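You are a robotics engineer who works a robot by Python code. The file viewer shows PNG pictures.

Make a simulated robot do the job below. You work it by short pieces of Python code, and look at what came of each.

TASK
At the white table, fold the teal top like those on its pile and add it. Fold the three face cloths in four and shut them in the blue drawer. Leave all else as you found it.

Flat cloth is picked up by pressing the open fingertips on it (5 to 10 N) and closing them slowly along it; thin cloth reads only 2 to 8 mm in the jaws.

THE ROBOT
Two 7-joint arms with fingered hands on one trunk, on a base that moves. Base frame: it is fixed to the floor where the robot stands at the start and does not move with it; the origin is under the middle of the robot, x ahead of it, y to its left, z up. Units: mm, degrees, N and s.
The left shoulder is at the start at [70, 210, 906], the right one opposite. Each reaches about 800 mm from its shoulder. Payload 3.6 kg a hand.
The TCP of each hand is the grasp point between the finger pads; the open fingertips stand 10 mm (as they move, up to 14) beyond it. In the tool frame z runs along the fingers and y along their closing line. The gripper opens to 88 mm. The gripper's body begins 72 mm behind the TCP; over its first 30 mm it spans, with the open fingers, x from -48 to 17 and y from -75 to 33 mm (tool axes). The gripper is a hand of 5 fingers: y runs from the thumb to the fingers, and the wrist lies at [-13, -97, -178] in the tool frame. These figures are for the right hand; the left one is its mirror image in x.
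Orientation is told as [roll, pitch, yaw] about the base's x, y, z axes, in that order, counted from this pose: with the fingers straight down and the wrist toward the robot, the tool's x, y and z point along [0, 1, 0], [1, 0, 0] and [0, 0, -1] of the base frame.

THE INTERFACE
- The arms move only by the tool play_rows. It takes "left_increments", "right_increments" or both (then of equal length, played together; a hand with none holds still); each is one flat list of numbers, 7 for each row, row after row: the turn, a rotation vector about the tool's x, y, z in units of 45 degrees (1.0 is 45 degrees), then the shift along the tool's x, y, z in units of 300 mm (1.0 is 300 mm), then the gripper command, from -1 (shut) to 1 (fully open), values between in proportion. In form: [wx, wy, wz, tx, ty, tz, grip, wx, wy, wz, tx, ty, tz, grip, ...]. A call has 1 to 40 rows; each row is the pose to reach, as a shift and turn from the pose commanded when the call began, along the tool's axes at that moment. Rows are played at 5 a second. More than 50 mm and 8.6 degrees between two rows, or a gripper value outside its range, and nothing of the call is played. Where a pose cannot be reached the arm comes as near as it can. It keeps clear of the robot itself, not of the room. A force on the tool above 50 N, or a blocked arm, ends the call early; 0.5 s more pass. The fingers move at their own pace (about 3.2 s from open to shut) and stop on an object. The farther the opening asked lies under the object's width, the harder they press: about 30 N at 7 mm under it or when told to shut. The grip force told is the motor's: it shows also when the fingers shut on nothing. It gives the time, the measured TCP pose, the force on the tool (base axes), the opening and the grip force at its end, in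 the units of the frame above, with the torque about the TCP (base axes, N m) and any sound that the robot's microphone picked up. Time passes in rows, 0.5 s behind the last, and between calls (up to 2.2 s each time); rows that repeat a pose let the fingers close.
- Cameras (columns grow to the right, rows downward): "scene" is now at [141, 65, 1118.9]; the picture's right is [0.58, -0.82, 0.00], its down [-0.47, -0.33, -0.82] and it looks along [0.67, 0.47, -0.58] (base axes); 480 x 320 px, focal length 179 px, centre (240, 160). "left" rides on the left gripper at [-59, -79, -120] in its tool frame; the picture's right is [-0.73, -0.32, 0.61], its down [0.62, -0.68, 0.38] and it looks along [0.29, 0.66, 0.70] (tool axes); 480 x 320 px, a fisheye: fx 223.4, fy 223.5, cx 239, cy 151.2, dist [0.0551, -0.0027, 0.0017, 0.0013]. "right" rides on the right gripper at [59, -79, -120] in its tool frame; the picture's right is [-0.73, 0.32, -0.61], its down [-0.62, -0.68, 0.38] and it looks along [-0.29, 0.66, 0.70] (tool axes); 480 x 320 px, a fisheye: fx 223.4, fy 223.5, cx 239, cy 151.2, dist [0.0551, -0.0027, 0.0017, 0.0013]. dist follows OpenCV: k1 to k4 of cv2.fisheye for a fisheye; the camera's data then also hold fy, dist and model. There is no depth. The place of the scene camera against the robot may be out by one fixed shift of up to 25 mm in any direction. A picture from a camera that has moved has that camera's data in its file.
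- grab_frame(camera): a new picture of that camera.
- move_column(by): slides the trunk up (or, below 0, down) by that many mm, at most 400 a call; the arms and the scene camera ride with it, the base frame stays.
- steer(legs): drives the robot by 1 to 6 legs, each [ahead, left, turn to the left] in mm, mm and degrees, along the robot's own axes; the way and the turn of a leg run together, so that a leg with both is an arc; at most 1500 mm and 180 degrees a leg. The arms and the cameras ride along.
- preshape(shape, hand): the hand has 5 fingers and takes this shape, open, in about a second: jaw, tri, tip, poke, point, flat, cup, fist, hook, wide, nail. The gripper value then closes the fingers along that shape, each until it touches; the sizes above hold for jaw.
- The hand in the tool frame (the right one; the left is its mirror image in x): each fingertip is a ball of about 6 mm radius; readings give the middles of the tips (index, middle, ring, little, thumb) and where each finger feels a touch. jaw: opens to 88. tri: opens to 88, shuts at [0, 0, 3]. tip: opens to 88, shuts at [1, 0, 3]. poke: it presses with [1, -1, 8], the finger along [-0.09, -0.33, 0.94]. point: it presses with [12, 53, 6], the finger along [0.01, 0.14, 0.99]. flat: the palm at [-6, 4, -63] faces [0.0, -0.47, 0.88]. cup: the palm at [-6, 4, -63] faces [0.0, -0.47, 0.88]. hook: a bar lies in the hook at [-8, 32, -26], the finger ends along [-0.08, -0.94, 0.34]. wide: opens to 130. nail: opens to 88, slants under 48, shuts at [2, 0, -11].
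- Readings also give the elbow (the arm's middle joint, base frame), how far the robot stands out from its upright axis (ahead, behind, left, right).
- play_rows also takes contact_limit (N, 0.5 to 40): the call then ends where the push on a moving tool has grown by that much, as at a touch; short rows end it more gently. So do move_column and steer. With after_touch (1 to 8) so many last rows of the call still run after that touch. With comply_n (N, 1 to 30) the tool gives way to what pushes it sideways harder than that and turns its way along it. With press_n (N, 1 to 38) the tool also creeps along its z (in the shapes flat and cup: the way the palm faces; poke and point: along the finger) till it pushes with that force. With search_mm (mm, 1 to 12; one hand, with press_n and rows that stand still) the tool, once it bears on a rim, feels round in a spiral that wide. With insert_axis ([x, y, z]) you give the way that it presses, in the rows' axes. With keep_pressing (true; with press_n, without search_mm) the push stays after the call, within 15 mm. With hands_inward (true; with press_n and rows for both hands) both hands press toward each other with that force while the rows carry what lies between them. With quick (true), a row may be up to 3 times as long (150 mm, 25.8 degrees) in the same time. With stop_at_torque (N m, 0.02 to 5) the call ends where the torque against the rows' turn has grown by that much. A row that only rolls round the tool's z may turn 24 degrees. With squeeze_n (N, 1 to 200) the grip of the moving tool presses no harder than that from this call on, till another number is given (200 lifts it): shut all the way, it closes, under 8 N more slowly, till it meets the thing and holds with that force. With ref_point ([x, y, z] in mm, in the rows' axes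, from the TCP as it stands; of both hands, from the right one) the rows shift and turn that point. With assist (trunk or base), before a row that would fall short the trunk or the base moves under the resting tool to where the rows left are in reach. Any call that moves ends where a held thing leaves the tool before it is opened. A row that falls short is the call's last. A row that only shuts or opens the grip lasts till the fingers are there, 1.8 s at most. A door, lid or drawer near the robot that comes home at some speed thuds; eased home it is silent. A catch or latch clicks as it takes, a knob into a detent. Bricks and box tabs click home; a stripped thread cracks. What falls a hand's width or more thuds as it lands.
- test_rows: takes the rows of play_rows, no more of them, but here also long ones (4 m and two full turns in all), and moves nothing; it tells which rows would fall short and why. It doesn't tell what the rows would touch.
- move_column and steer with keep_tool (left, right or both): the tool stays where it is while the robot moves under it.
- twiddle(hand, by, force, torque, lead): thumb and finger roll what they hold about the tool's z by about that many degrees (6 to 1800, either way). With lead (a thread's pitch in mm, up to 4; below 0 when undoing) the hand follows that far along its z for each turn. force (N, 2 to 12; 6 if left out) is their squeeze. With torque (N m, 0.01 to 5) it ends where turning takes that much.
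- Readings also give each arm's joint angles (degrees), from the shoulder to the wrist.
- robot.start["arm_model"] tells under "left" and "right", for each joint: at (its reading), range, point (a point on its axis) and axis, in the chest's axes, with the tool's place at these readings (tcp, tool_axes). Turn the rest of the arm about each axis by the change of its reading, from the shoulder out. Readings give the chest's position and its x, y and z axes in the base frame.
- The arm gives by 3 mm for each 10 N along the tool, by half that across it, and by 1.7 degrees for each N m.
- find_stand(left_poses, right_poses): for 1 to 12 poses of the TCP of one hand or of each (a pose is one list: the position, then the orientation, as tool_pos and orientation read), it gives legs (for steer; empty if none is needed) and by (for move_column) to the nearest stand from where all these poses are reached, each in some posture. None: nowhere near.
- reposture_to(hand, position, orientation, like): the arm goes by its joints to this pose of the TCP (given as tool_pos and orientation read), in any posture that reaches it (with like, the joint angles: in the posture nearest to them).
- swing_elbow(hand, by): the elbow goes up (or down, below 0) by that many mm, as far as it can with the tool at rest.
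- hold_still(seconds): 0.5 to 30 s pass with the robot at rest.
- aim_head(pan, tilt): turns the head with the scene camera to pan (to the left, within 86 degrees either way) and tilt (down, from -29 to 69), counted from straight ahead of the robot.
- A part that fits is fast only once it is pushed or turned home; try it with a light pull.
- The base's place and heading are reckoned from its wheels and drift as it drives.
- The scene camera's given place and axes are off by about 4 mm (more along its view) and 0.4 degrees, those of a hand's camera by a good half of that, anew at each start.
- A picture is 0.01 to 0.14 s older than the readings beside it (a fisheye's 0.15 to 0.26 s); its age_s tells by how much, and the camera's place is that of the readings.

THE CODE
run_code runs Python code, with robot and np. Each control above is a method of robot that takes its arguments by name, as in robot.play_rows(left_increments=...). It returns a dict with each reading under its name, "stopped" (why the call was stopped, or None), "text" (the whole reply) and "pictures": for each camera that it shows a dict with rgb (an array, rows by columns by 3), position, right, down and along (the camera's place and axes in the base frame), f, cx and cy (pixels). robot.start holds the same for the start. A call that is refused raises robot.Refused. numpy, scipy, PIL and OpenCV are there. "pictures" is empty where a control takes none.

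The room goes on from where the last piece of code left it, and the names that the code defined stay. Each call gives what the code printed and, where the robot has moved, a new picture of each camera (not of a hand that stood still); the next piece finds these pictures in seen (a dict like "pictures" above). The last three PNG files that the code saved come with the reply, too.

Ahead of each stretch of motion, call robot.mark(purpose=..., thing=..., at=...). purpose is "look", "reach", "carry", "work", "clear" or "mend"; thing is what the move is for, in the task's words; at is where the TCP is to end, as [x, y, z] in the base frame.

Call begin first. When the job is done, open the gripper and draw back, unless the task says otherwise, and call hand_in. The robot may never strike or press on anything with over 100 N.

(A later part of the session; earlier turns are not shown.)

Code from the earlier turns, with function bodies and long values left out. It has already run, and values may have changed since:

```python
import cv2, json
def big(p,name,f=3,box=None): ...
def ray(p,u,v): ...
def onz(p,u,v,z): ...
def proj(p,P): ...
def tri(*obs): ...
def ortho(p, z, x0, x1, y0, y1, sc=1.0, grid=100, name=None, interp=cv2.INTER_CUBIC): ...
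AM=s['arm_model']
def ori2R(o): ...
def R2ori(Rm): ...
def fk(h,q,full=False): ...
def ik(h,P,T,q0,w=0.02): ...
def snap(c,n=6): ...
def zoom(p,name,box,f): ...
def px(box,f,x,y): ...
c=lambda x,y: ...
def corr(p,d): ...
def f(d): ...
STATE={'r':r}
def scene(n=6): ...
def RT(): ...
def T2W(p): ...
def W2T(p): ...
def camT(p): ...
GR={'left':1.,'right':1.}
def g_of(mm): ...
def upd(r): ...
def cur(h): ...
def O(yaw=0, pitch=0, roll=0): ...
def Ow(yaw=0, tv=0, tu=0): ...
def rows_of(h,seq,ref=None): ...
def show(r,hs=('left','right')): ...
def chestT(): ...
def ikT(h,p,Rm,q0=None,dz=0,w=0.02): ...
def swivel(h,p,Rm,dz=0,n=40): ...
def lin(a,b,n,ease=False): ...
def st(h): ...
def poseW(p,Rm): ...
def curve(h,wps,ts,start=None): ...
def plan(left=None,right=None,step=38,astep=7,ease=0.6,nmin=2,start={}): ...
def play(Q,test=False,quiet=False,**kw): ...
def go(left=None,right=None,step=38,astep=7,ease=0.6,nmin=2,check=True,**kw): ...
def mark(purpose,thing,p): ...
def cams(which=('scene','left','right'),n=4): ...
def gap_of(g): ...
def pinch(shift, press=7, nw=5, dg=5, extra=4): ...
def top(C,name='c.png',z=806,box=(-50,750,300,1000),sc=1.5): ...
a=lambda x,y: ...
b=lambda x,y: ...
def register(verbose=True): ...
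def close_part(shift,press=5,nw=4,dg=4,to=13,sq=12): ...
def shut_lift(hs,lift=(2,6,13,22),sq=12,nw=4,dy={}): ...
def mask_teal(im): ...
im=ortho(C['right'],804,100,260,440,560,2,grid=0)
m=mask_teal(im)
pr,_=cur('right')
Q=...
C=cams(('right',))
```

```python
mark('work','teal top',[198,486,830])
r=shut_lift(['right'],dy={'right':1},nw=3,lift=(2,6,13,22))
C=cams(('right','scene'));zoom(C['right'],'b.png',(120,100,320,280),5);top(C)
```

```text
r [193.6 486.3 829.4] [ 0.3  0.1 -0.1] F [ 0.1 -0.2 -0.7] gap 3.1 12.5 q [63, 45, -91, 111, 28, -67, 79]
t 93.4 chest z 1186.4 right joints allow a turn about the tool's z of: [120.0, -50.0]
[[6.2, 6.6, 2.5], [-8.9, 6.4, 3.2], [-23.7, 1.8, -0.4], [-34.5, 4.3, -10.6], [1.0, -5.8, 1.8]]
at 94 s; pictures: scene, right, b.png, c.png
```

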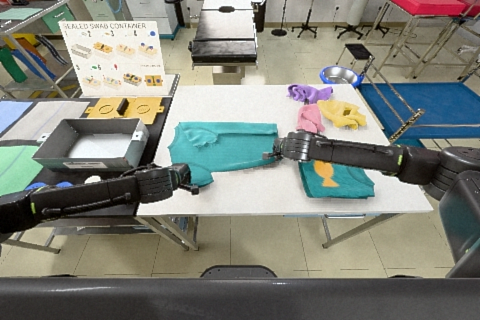

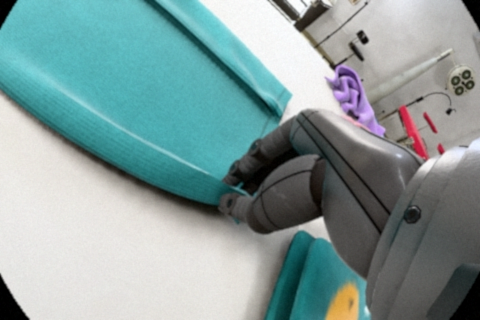

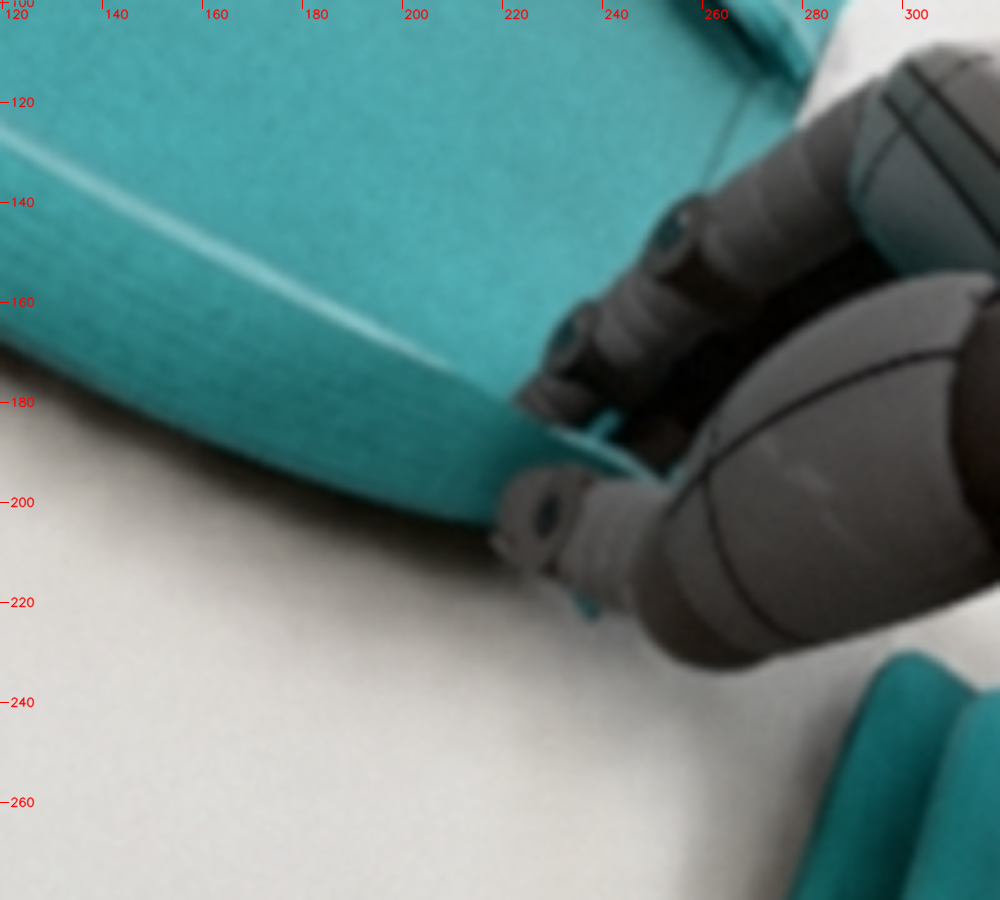

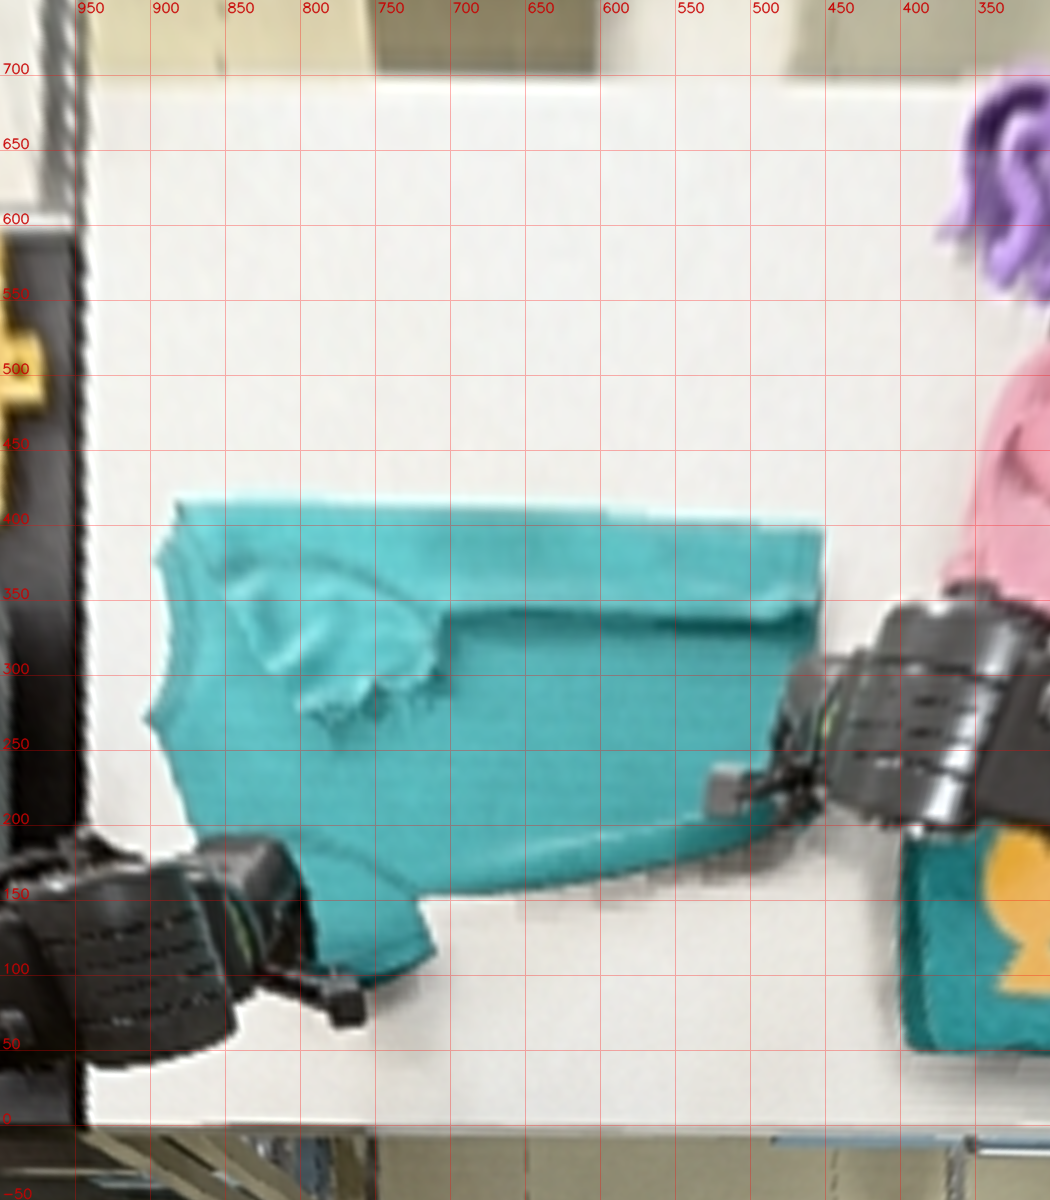

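```python
mark('work','teal top',[372,793,836])
Q=plan(left=[([140,793,903],O(0,0),-1),([232,793,936],O(0,2),-1),([322,793,905],O(0,4),-1),([372,793,836],O(0,5),-1)],
     right=[([202,485,843],O(0,5),-1),([228,484,852],O(0,12),-1),([254,484,842],O(0,19),-1),([268,484,824],O(0,25),-1)],step=24)
if play(Q,test=True): r=play(Q)
C=cams()
top(C);zoom(C['right'],'b.png',(0,20,340,320),3.5);zoom(C['left'],'a.png',(150,20,480,320),3.5);
```

```text
TEST 16 ['every row is in reach']
l [372.6 793.  836.2] [ 0.2  5.  -0.1] F [ 0.4 -1.  -1. ] gap 5.6 12.3 q [73, 26, -89, 59, 56, -51, 46]
r [268.6 483.9 823. ] [-0.3 25.1 -0.1] F [ 0.5 -0.3 -0.5] gap 3.1 11.7 q [71, 27, -88, 70, 67, -70, 45]
t 97.8 chest z 1185.7 left joints allow a turn about the tool's z of: [50.0, -60.0] | right joints allow a turn about the tool's z of: [60.0, -70.0]
at 98 s; pictures: scene, right, left, c.png, b.png, a.png
```

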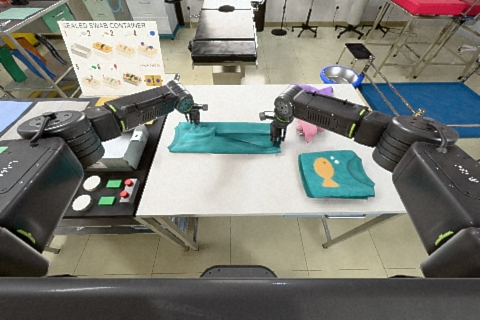

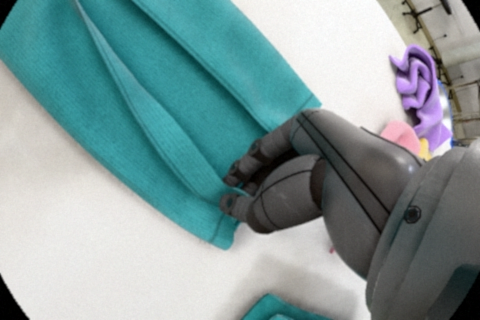

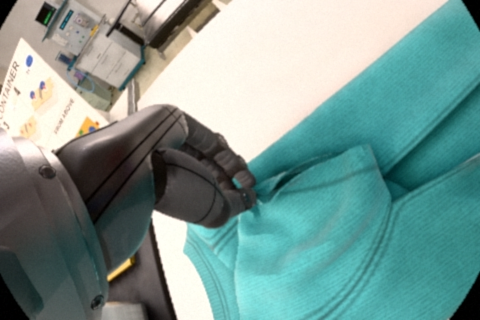

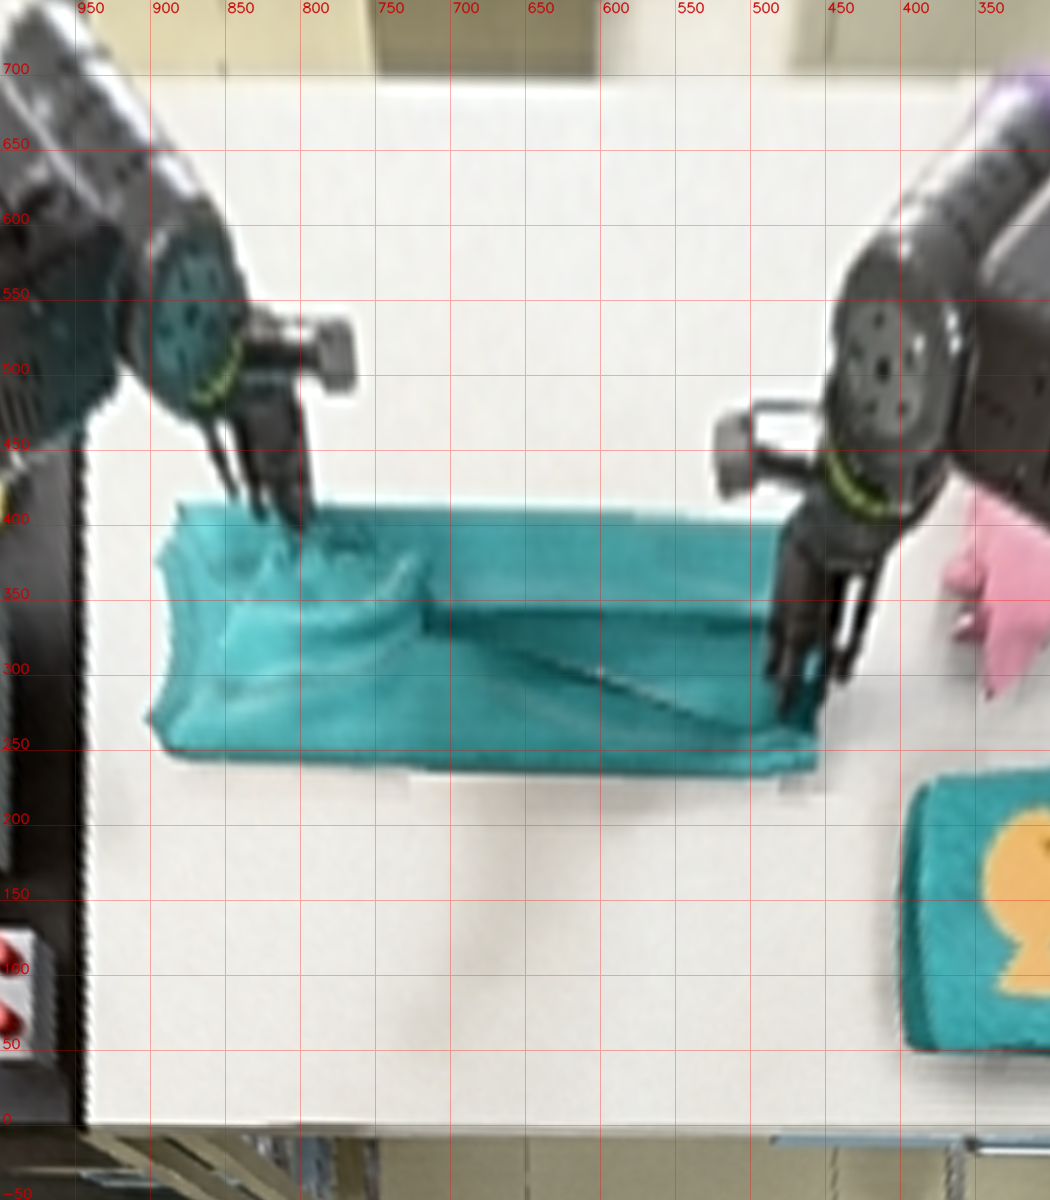

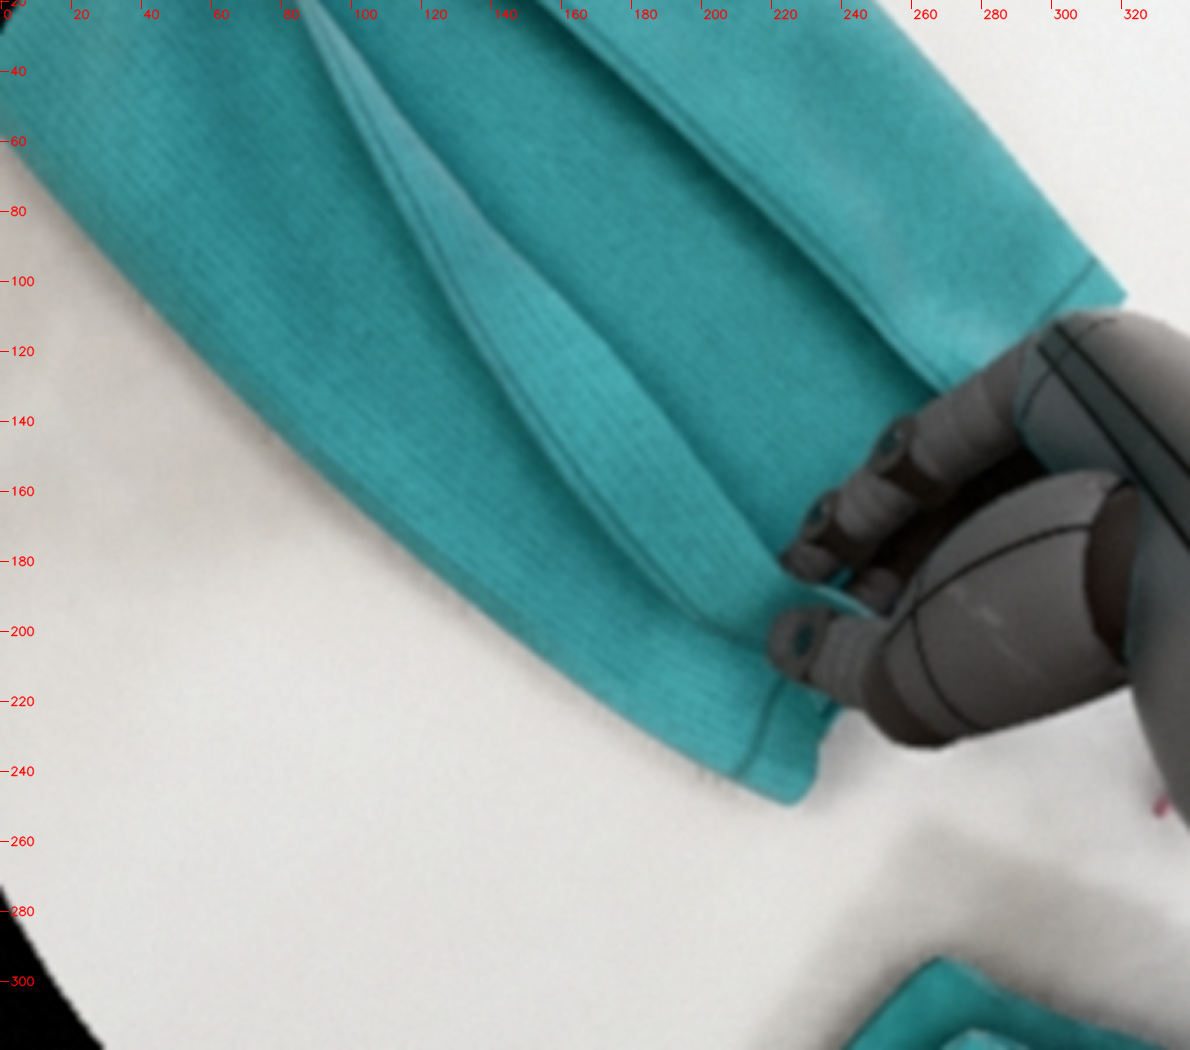

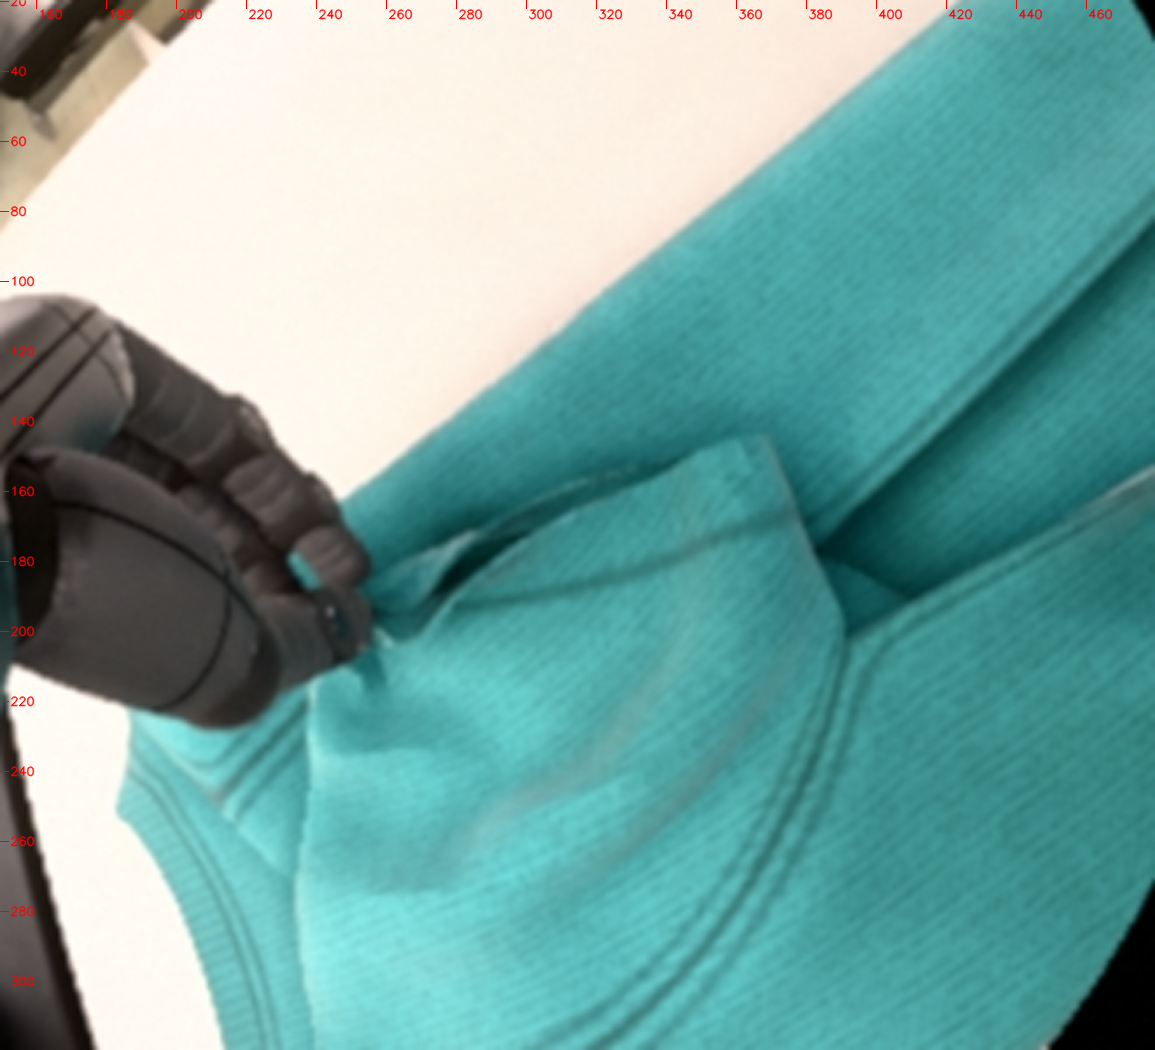

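```python
mark('clear','teal top',[385,793,885])
pl,Rl=cur('left');pr,Rr=cur('right')
Q={'left':[(pl+[0,0,-2],Rl,-1),(pl+[0,0,-4],Rl,-1),(pl+[0,0,-5],Rl,-1),(pl+[0,0,-5],Rl,-1),(pl+[0,0,-5],Rl,g_of(14)),(pl+[2,0,-5],O(0,4),g_of(20)),(pl+[6,0,-3],O(0,3),g_of(24)),(pl+[10,0,3],O(0,2),g_of(24)),(pl+[12,0,16],O(0,1),g_of(24)),(pl+[12,0,34],O(0),g_of(24)),(pl+[10,0,52],O(0),g_of(24))],
   'right':[(pr+[0,0,0],Rr,g_of(14)),(pr+[3,0,0],Rr,g_of(20)),(pr+[9,0,0],O(0,21),g_of(22)),(pr+[18,0,-1],O(0,16),g_of(22)),(pr+[28,0,-1],O(0,11),g_of(22)),(pr+[38,0,-1],O(0,6),g_of(22)),(pr+[48,0,1],O(0,2),g_of(22)),(pr+[56,0,10],O(0),g_of(22)),(pr+[60,0,26],O(0),g_of(22)),(pr+[60,0,46],O(0),g_of(22)),(pr+[58,0,64],O(0),g_of(22))]}
if play(Q,test=True): r=play(Q)
C=cams()
top(C);zoom(C['right'],'b.png',(0,20,340,320),3.5);zoom(C['left'],'a.png',(150,20,480,320),3.5);
```

```text
TEST 11 ['every row is in reach']
l [381.3 792.8 888.7] [-0.2 -0.2  0.2] F [ 1.1  0.4 -0.4] gap 23.2 0.0 q [76, 30, -88, 67, 52, -54, 51]
r [326.3 483.3 887.6] [0.1 0.1 0. ] F [-0.1  0.  -0.6] gap 23.0 0.1 q [74, 33, -88, 83, 46, -60, 60]
t 101.4 chest z 1186.1 left joints allow a turn about the tool's z of: [60.0, -70.0] | right joints allow a turn about the tool's z of: [80.0, -90.0]
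at 101 s; pictures: scene, right, left, c.png, b.png, a.png
```

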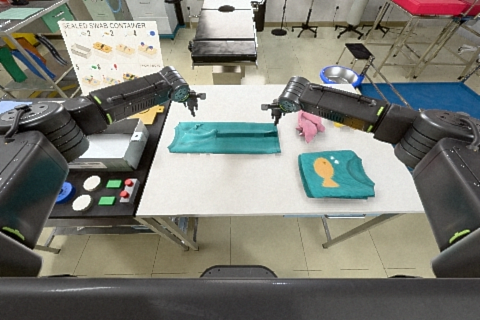

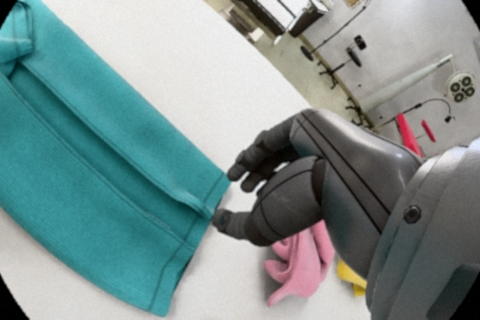

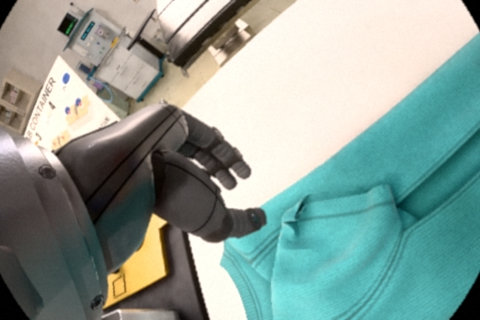

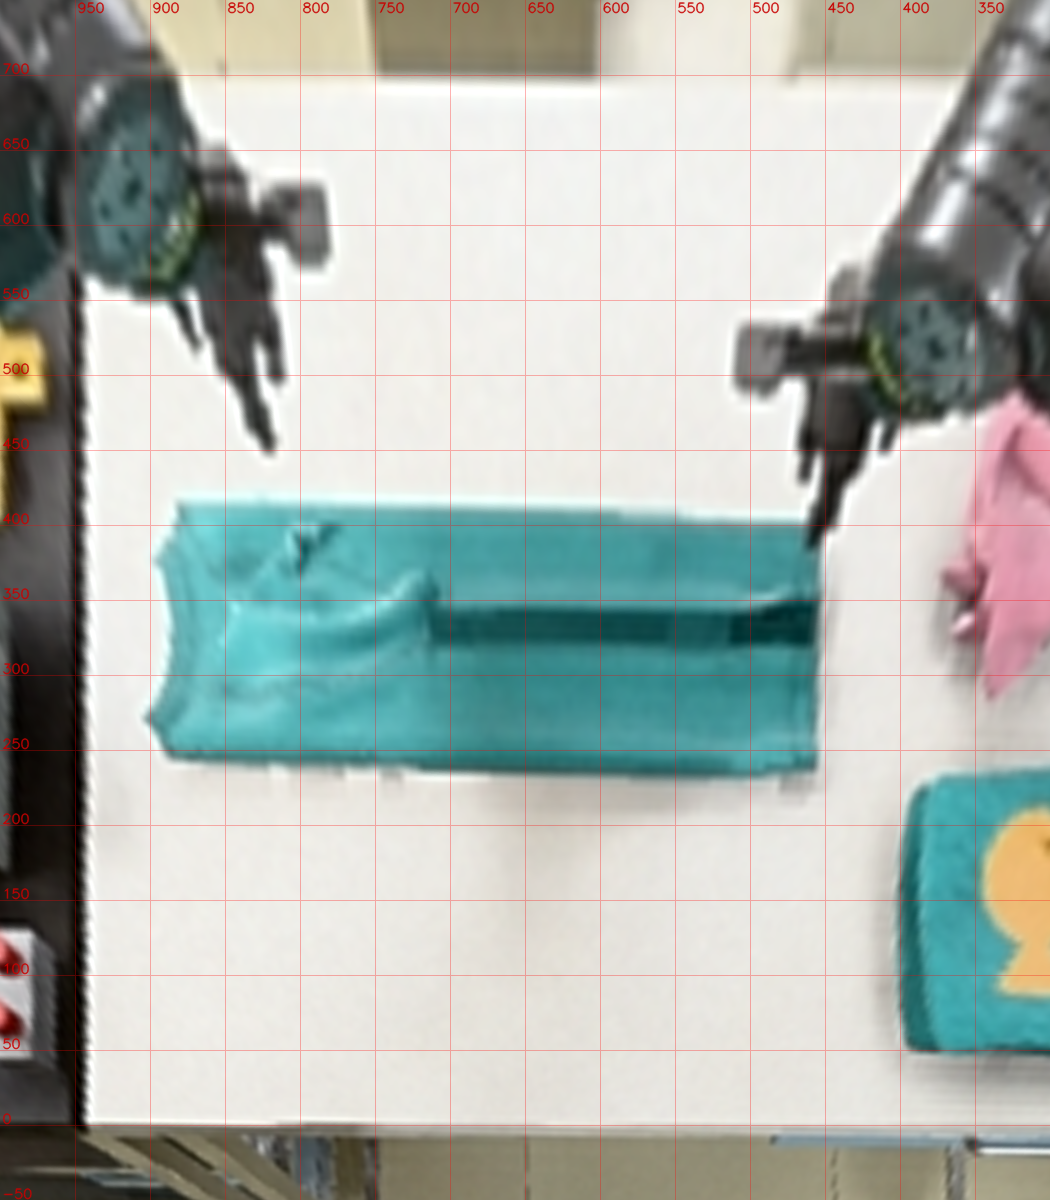

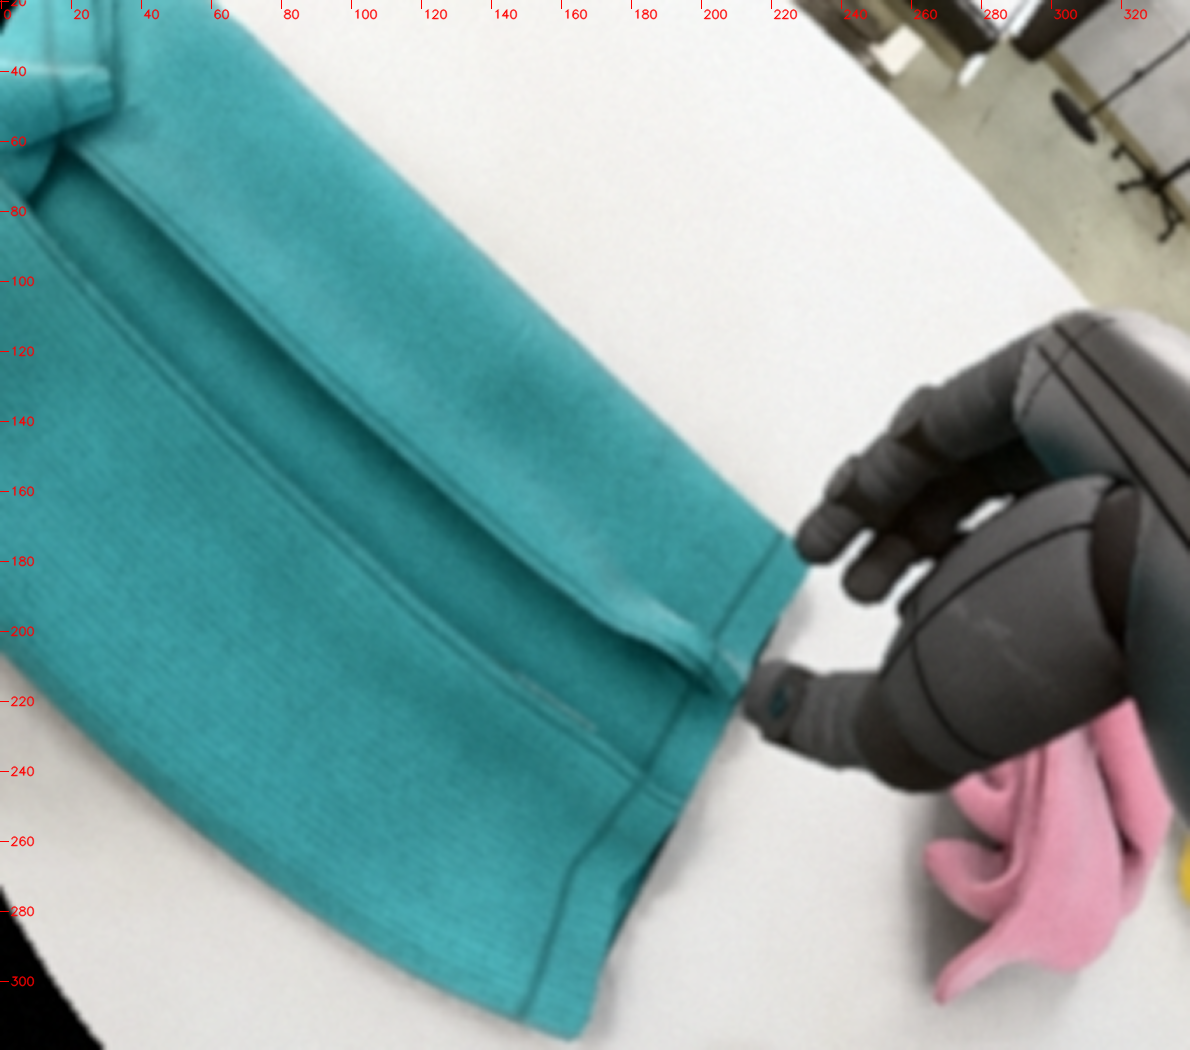

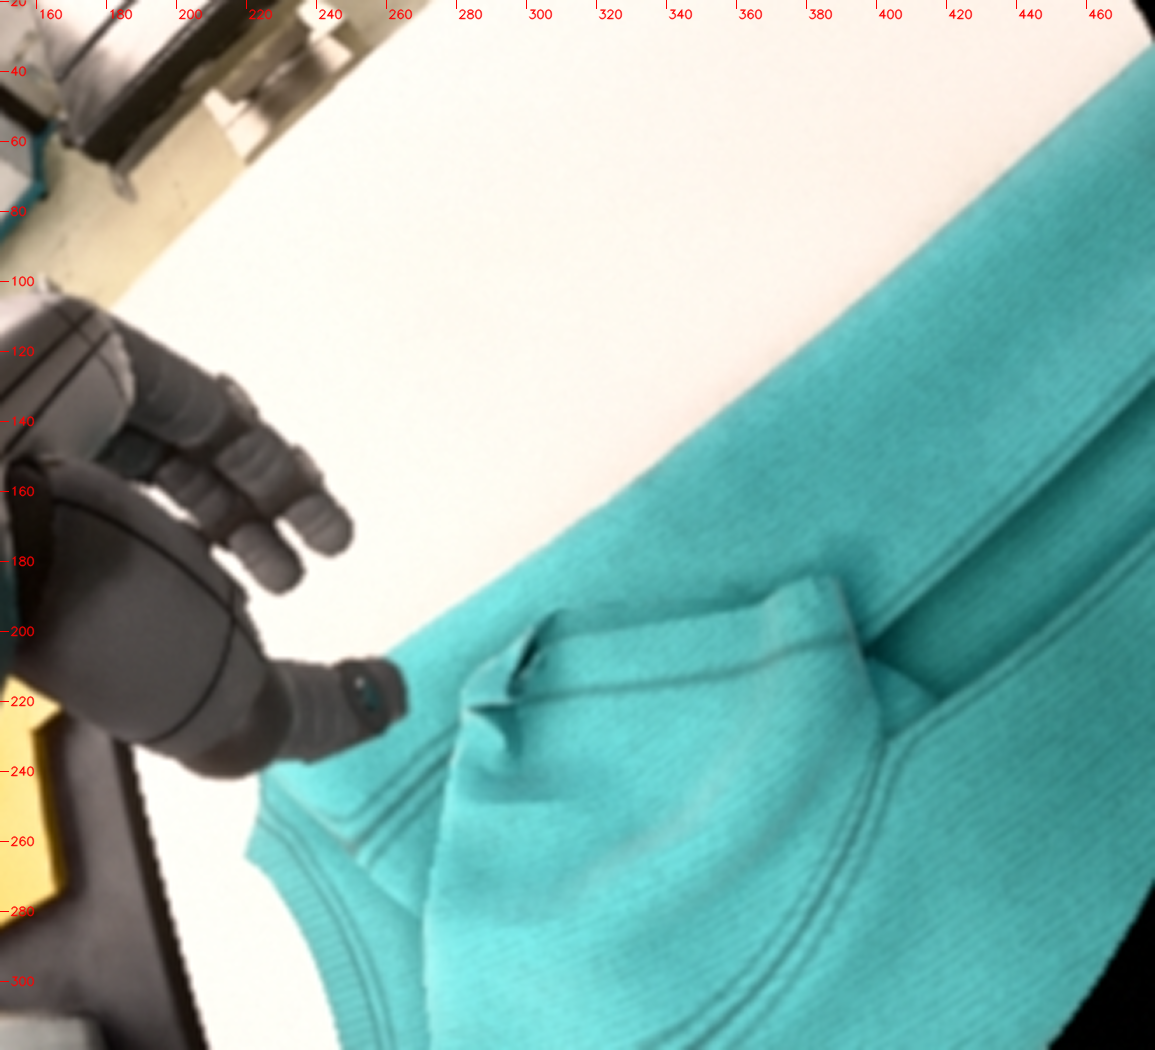

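```python
ortho(C['right'],810,200,440,420,700,3.5,grid=20,name='a.png');ortho(C['left'],810,200,440,660,940,3.5,grid=20,name='b.png');
c0,A0=chestT();print(c0)
def feas(h,poses,du=0,dv=0,dz=0,q0=None):
    q=np.array(STATE['r'][h+'_joint angles']) if q0 is None else q0;out=[]
    rg=np.array(AM[h]['range'])
    for p,Rm in poses:
        q,e,an=ikT(h,np.array(p,float)-[du,dv,0],Rm,q,dz)
        out.append((round(e),round(an),int(q[3]),int(np.min(np.r_[q-rg[:,0],rg[:,1]-q]))))
    return out
for du,dv in ((100,30),(130,30)):
  for nm,ul,ur in (('Lfar',378,250),('Rfar',250,378)):
    print(du,dv,nm,feas('left',[([ul,v,815],O(-80)) for v in (480,680,860)],du,dv),feas('right',[([ur,v,815],O(80)) for v in (480,680,860)],du,dv))
```

```text
[-306.1  634.  1186.1]
100 30 Lfar [(9, 2, 13, 2), (0, 0, 58, 31), (0, 0, 58, 22)] [(0, 0, 97, 29), (0, 0, 93, 28), (0, 0, 66, 17)]
100 30 Rfar [(0, 0, 72, 24), (0, 0, 98, 40), (0, 0, 98, 35)] [(0, 0, 56, 13), (0, 0, 50, 21), (20, 5, 19, 2)]
130 30 Lfar [(0, 0, 30, 8), (0, 0, 70, 24), (0, 0, 70, 17)] [(0, 0, 104, 33), (0, 0, 100, 29), (0, 0, 74, 20)]
130 30 Rfar [(0, 0, 80, 26), (0, 0, 105, 38), (0, 0, 105, 38)] [(0, 0, 68, 16), (0, 0, 63, 23), (6, 1, 22, 2)]
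at 101 s; pictures: a.png, b.png
```

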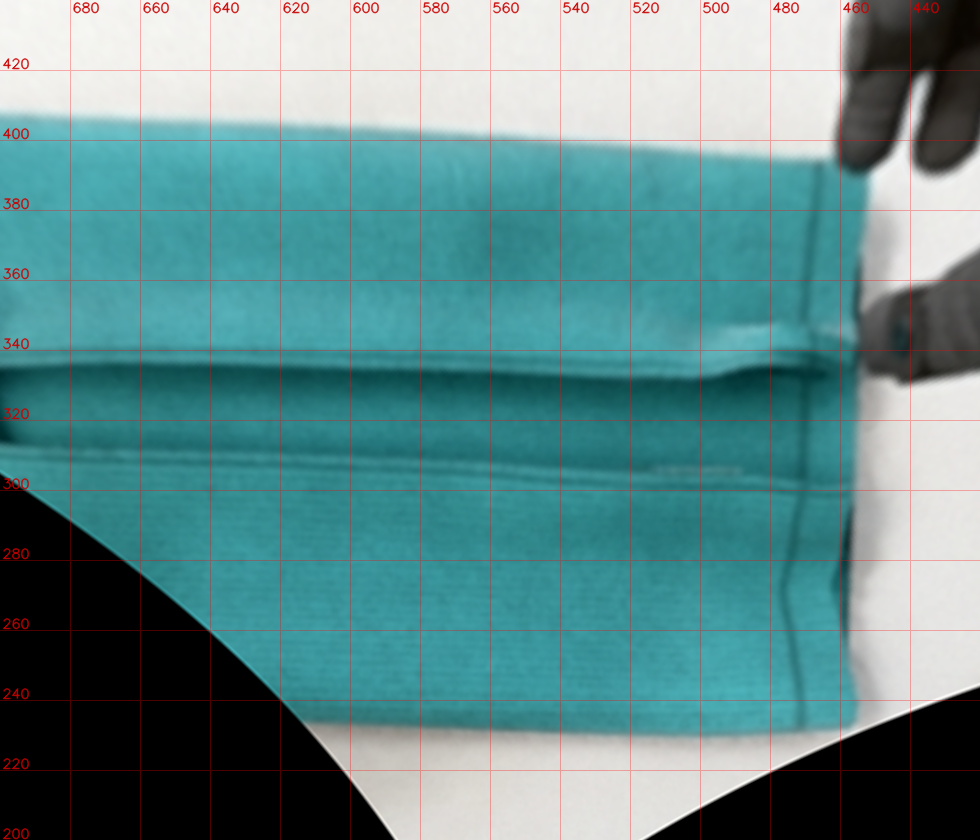

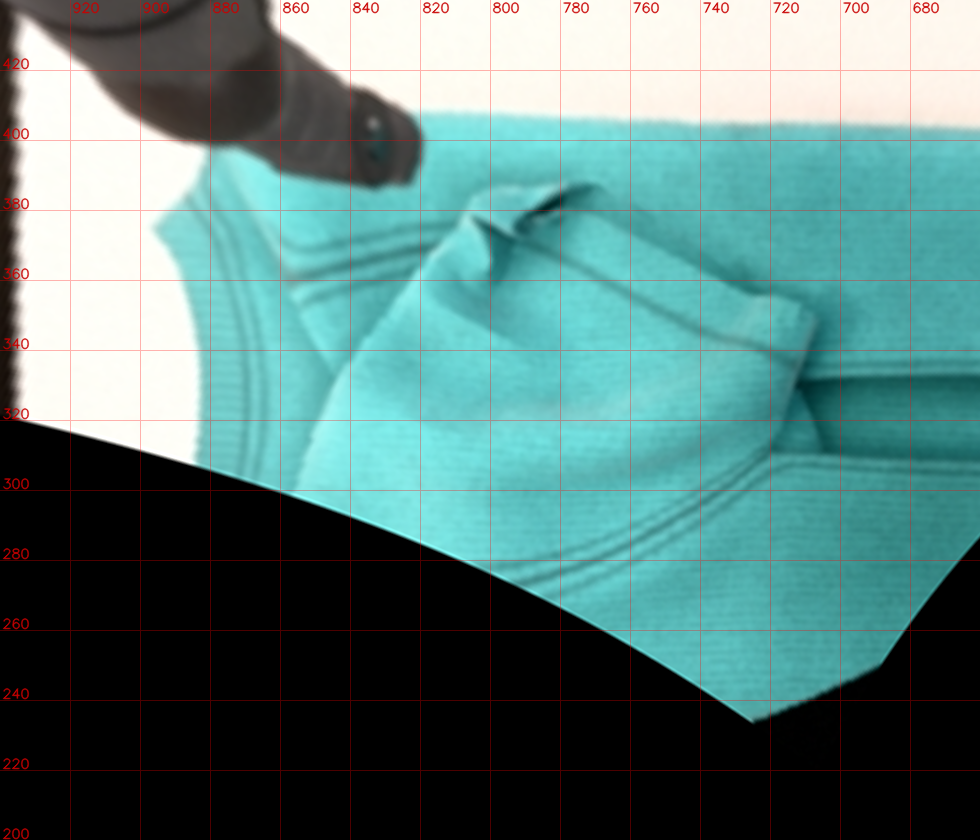

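```python
mark('reach','teal top',[375,477,818])
r=upd(robot.steer(legs=[[125,0,0]],keep_tool='both'));show(r)
r=go(left=[([385,600,890],O(-60),g_of(36)),([375,477,850],O(-86),g_of(36))],right=[([262,478,875],O(66),g_of(36)),([250,481,850],O(86),g_of(36))])
x=register()
C=cams()
top(C);ortho(C['right'],810,160,440,380,660,3.5,grid=20,name='a.png');ortho(C['left'],810,200,480,380,660,3.5,grid=20,name='b.png');
```

```text
l [380.2 793.2 889.4] [-0.1 -0.2  0.2] F [ 2.   0.  -0.3] gap 23.2 0.1 q [74, 47, -91, 105, 40, -65, 72]
r [325.7 483.1 888. ] [0.1 0.1 0. ] F [ 0.3 -0.2  0. ] gap 23.0 0.1 q [70, 46, -89, 115, 36, -72, 76]
t 104.6 chest z 1185.4 
TEST 15 ['every row is in reach']
l [376.4 476.6 850. ] [ -0.1   0.  -85.9] F [1.1 0.5 0. ] gap 34.7 0.0 q [71, -6, -85, 42, 99, -52, -48]
r [250.2 480.8 849.7] [ 0.  -0.2 85.9] F [-0.2 -0.6  0.1] gap 35.8 0.0 q [73, 55, -98, 106, 102, -44, -49]
t 109.0 chest z 1184.7 left joints allow a turn about the tool's z of: [10.0, -60.0] | right joints allow a turn about the tool's z of: [90.0, -90.0]
{'front': (35, np.float64(1.5)), 'back': (17, np.float64(5.4)), 'left': (12, np.float64(1.1)), 'right': (25, np.float64(3.3))}
shift [ 0.1 -2.4] 0.07
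at 109 s; pictures: scene, right, left, c.png, a.png, b.png
```

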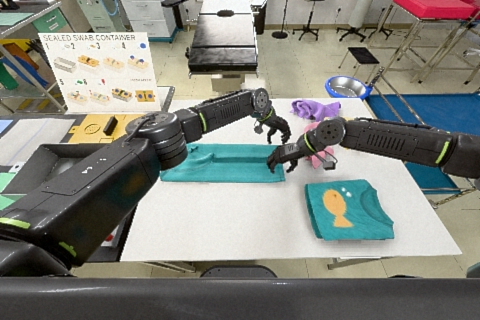

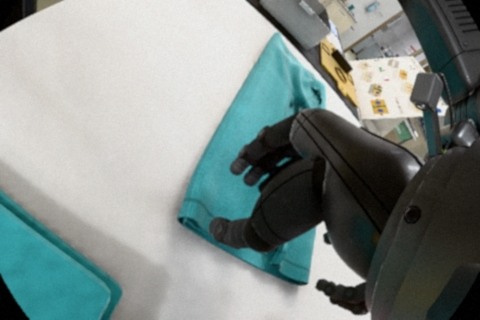

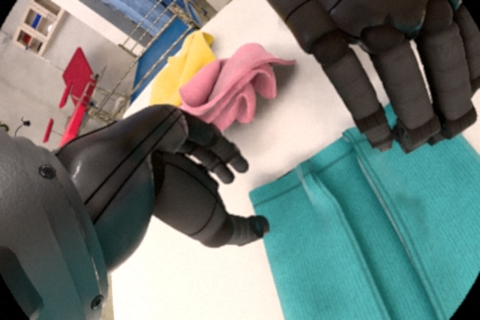

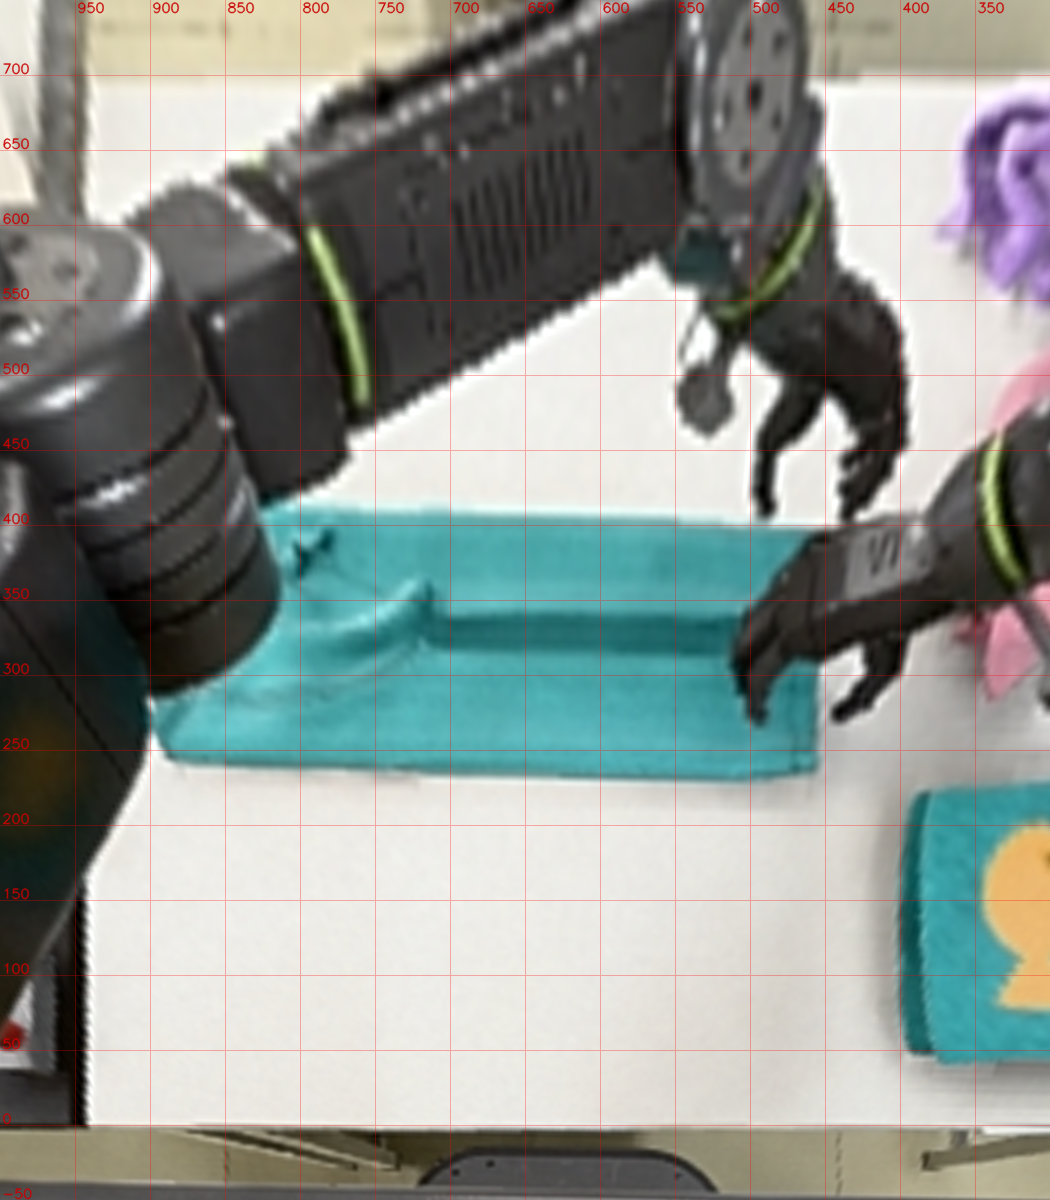

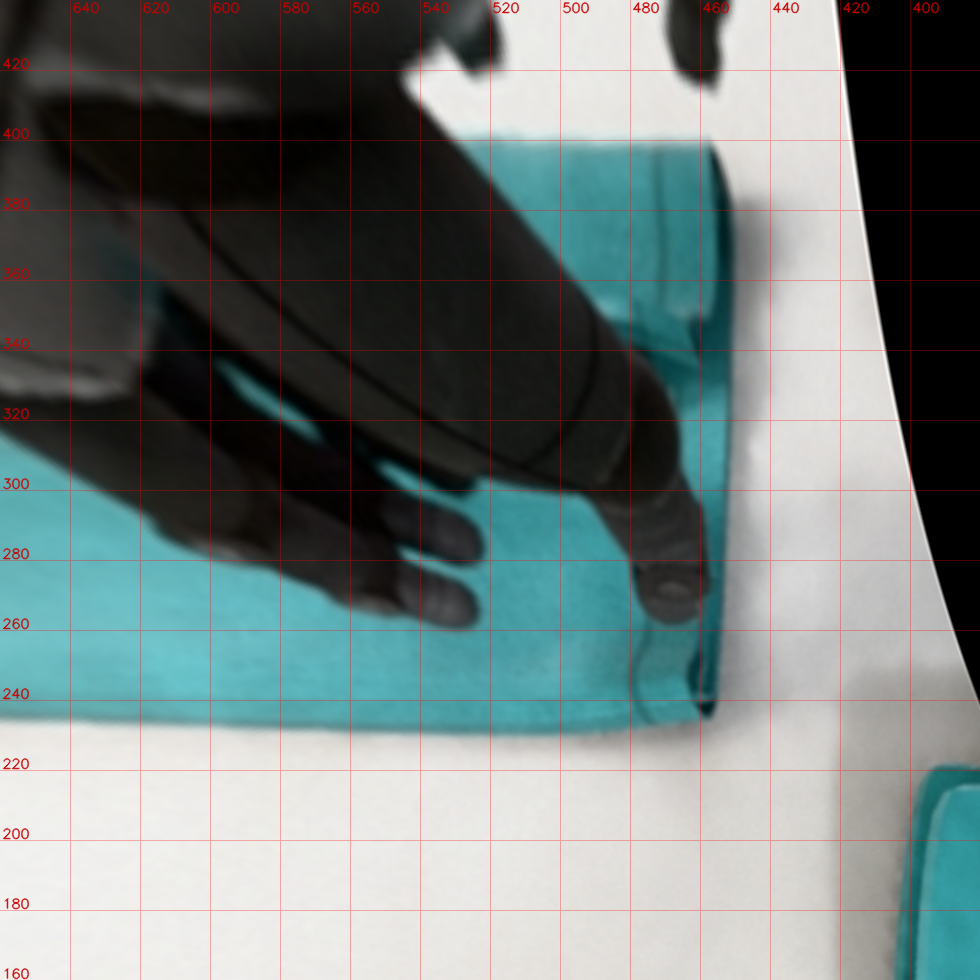

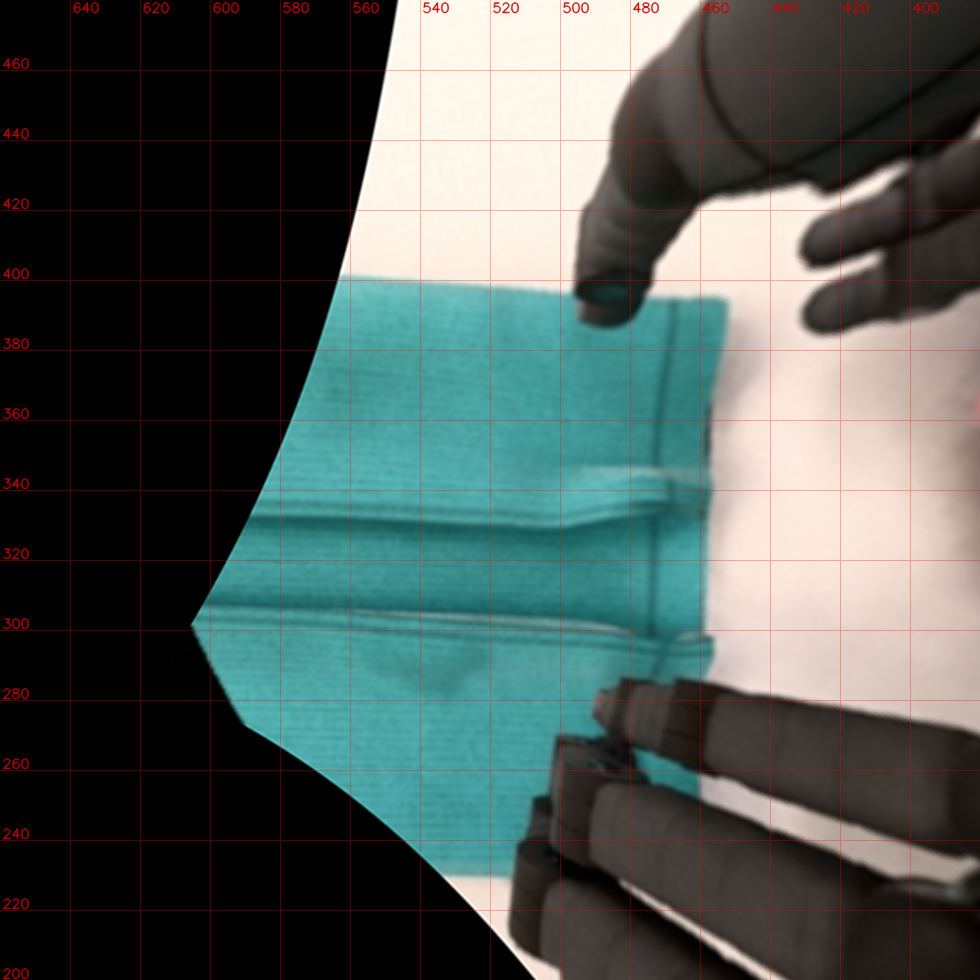

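```python
r=go(left=[([374,480,821],O(-88),g_of(38))],right=[([252,483,821],O(88),g_of(38))],step=16,check=False)
mark('work','teal top',[374,487,813])
r=close_part({'left':-.5,'right':.5},press=7,nw=6)
C=cams(('left','right'))
zoom(C['left'],'a.png',(160,80,400,300),4);zoom(C['right'],'b.png',(120,80,340,300),4);
```

```text
l [373.7 479.9 820.7] [  0.2   0.  -88.2] F [1.1 0.7 0.2] gap 36.4 0.1 q [68, -8, -84, 36, 100, -52, -56]
r [251.9 482.7 821.1] [ 0.1  0.3 87.9] F [ 0.2 -0.  -0.2] gap 37.3 0.0 q [71, 52, -99, 102, 104, -42, -54]
t 109.9 chest z 1185.1 left joints allow a turn about the tool's z of: [0.0, -20.0] | right joints allow a turn about the tool's z of: [20.0, -90.0]
l [373.3 485.5 811.6] [  0.2  -0.1 -88.3] F [-0.6 -0.4  7.6] gap 11.5 1.7 q [66, -8, -83, 34, 100, -52, -58]
r [252.1 490.  812.3] [-0.1  0.1 87.9] F [ 1.2 -1.   6.7] gap 14.8 0.1 q [70, 51, -99, 100, 103, -41, -54]
t 116.0 chest z 1185.2 left joints allow a turn about the tool's z of: [0.0, -20.0] | right joints allow a turn about the tool's z of: [20.0, -90.0]
[[-5.5, 13.6, 3.1], [8.2, 11.0, 2.1], [23.2, 7.5, -0.1], [36.4, 10.2, -10.0], [0.3, -5.2, 1.2]]
[[4.5, 12.4, 3.1], [-8.3, 12.1, 3.0], [-23.5, 12.5, 0.3], [-35.4, 14.2, -10.0], [0.0, -12.2, 2.3]]
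at 116 s; pictures: scene, right, left, a.png, b.png
```

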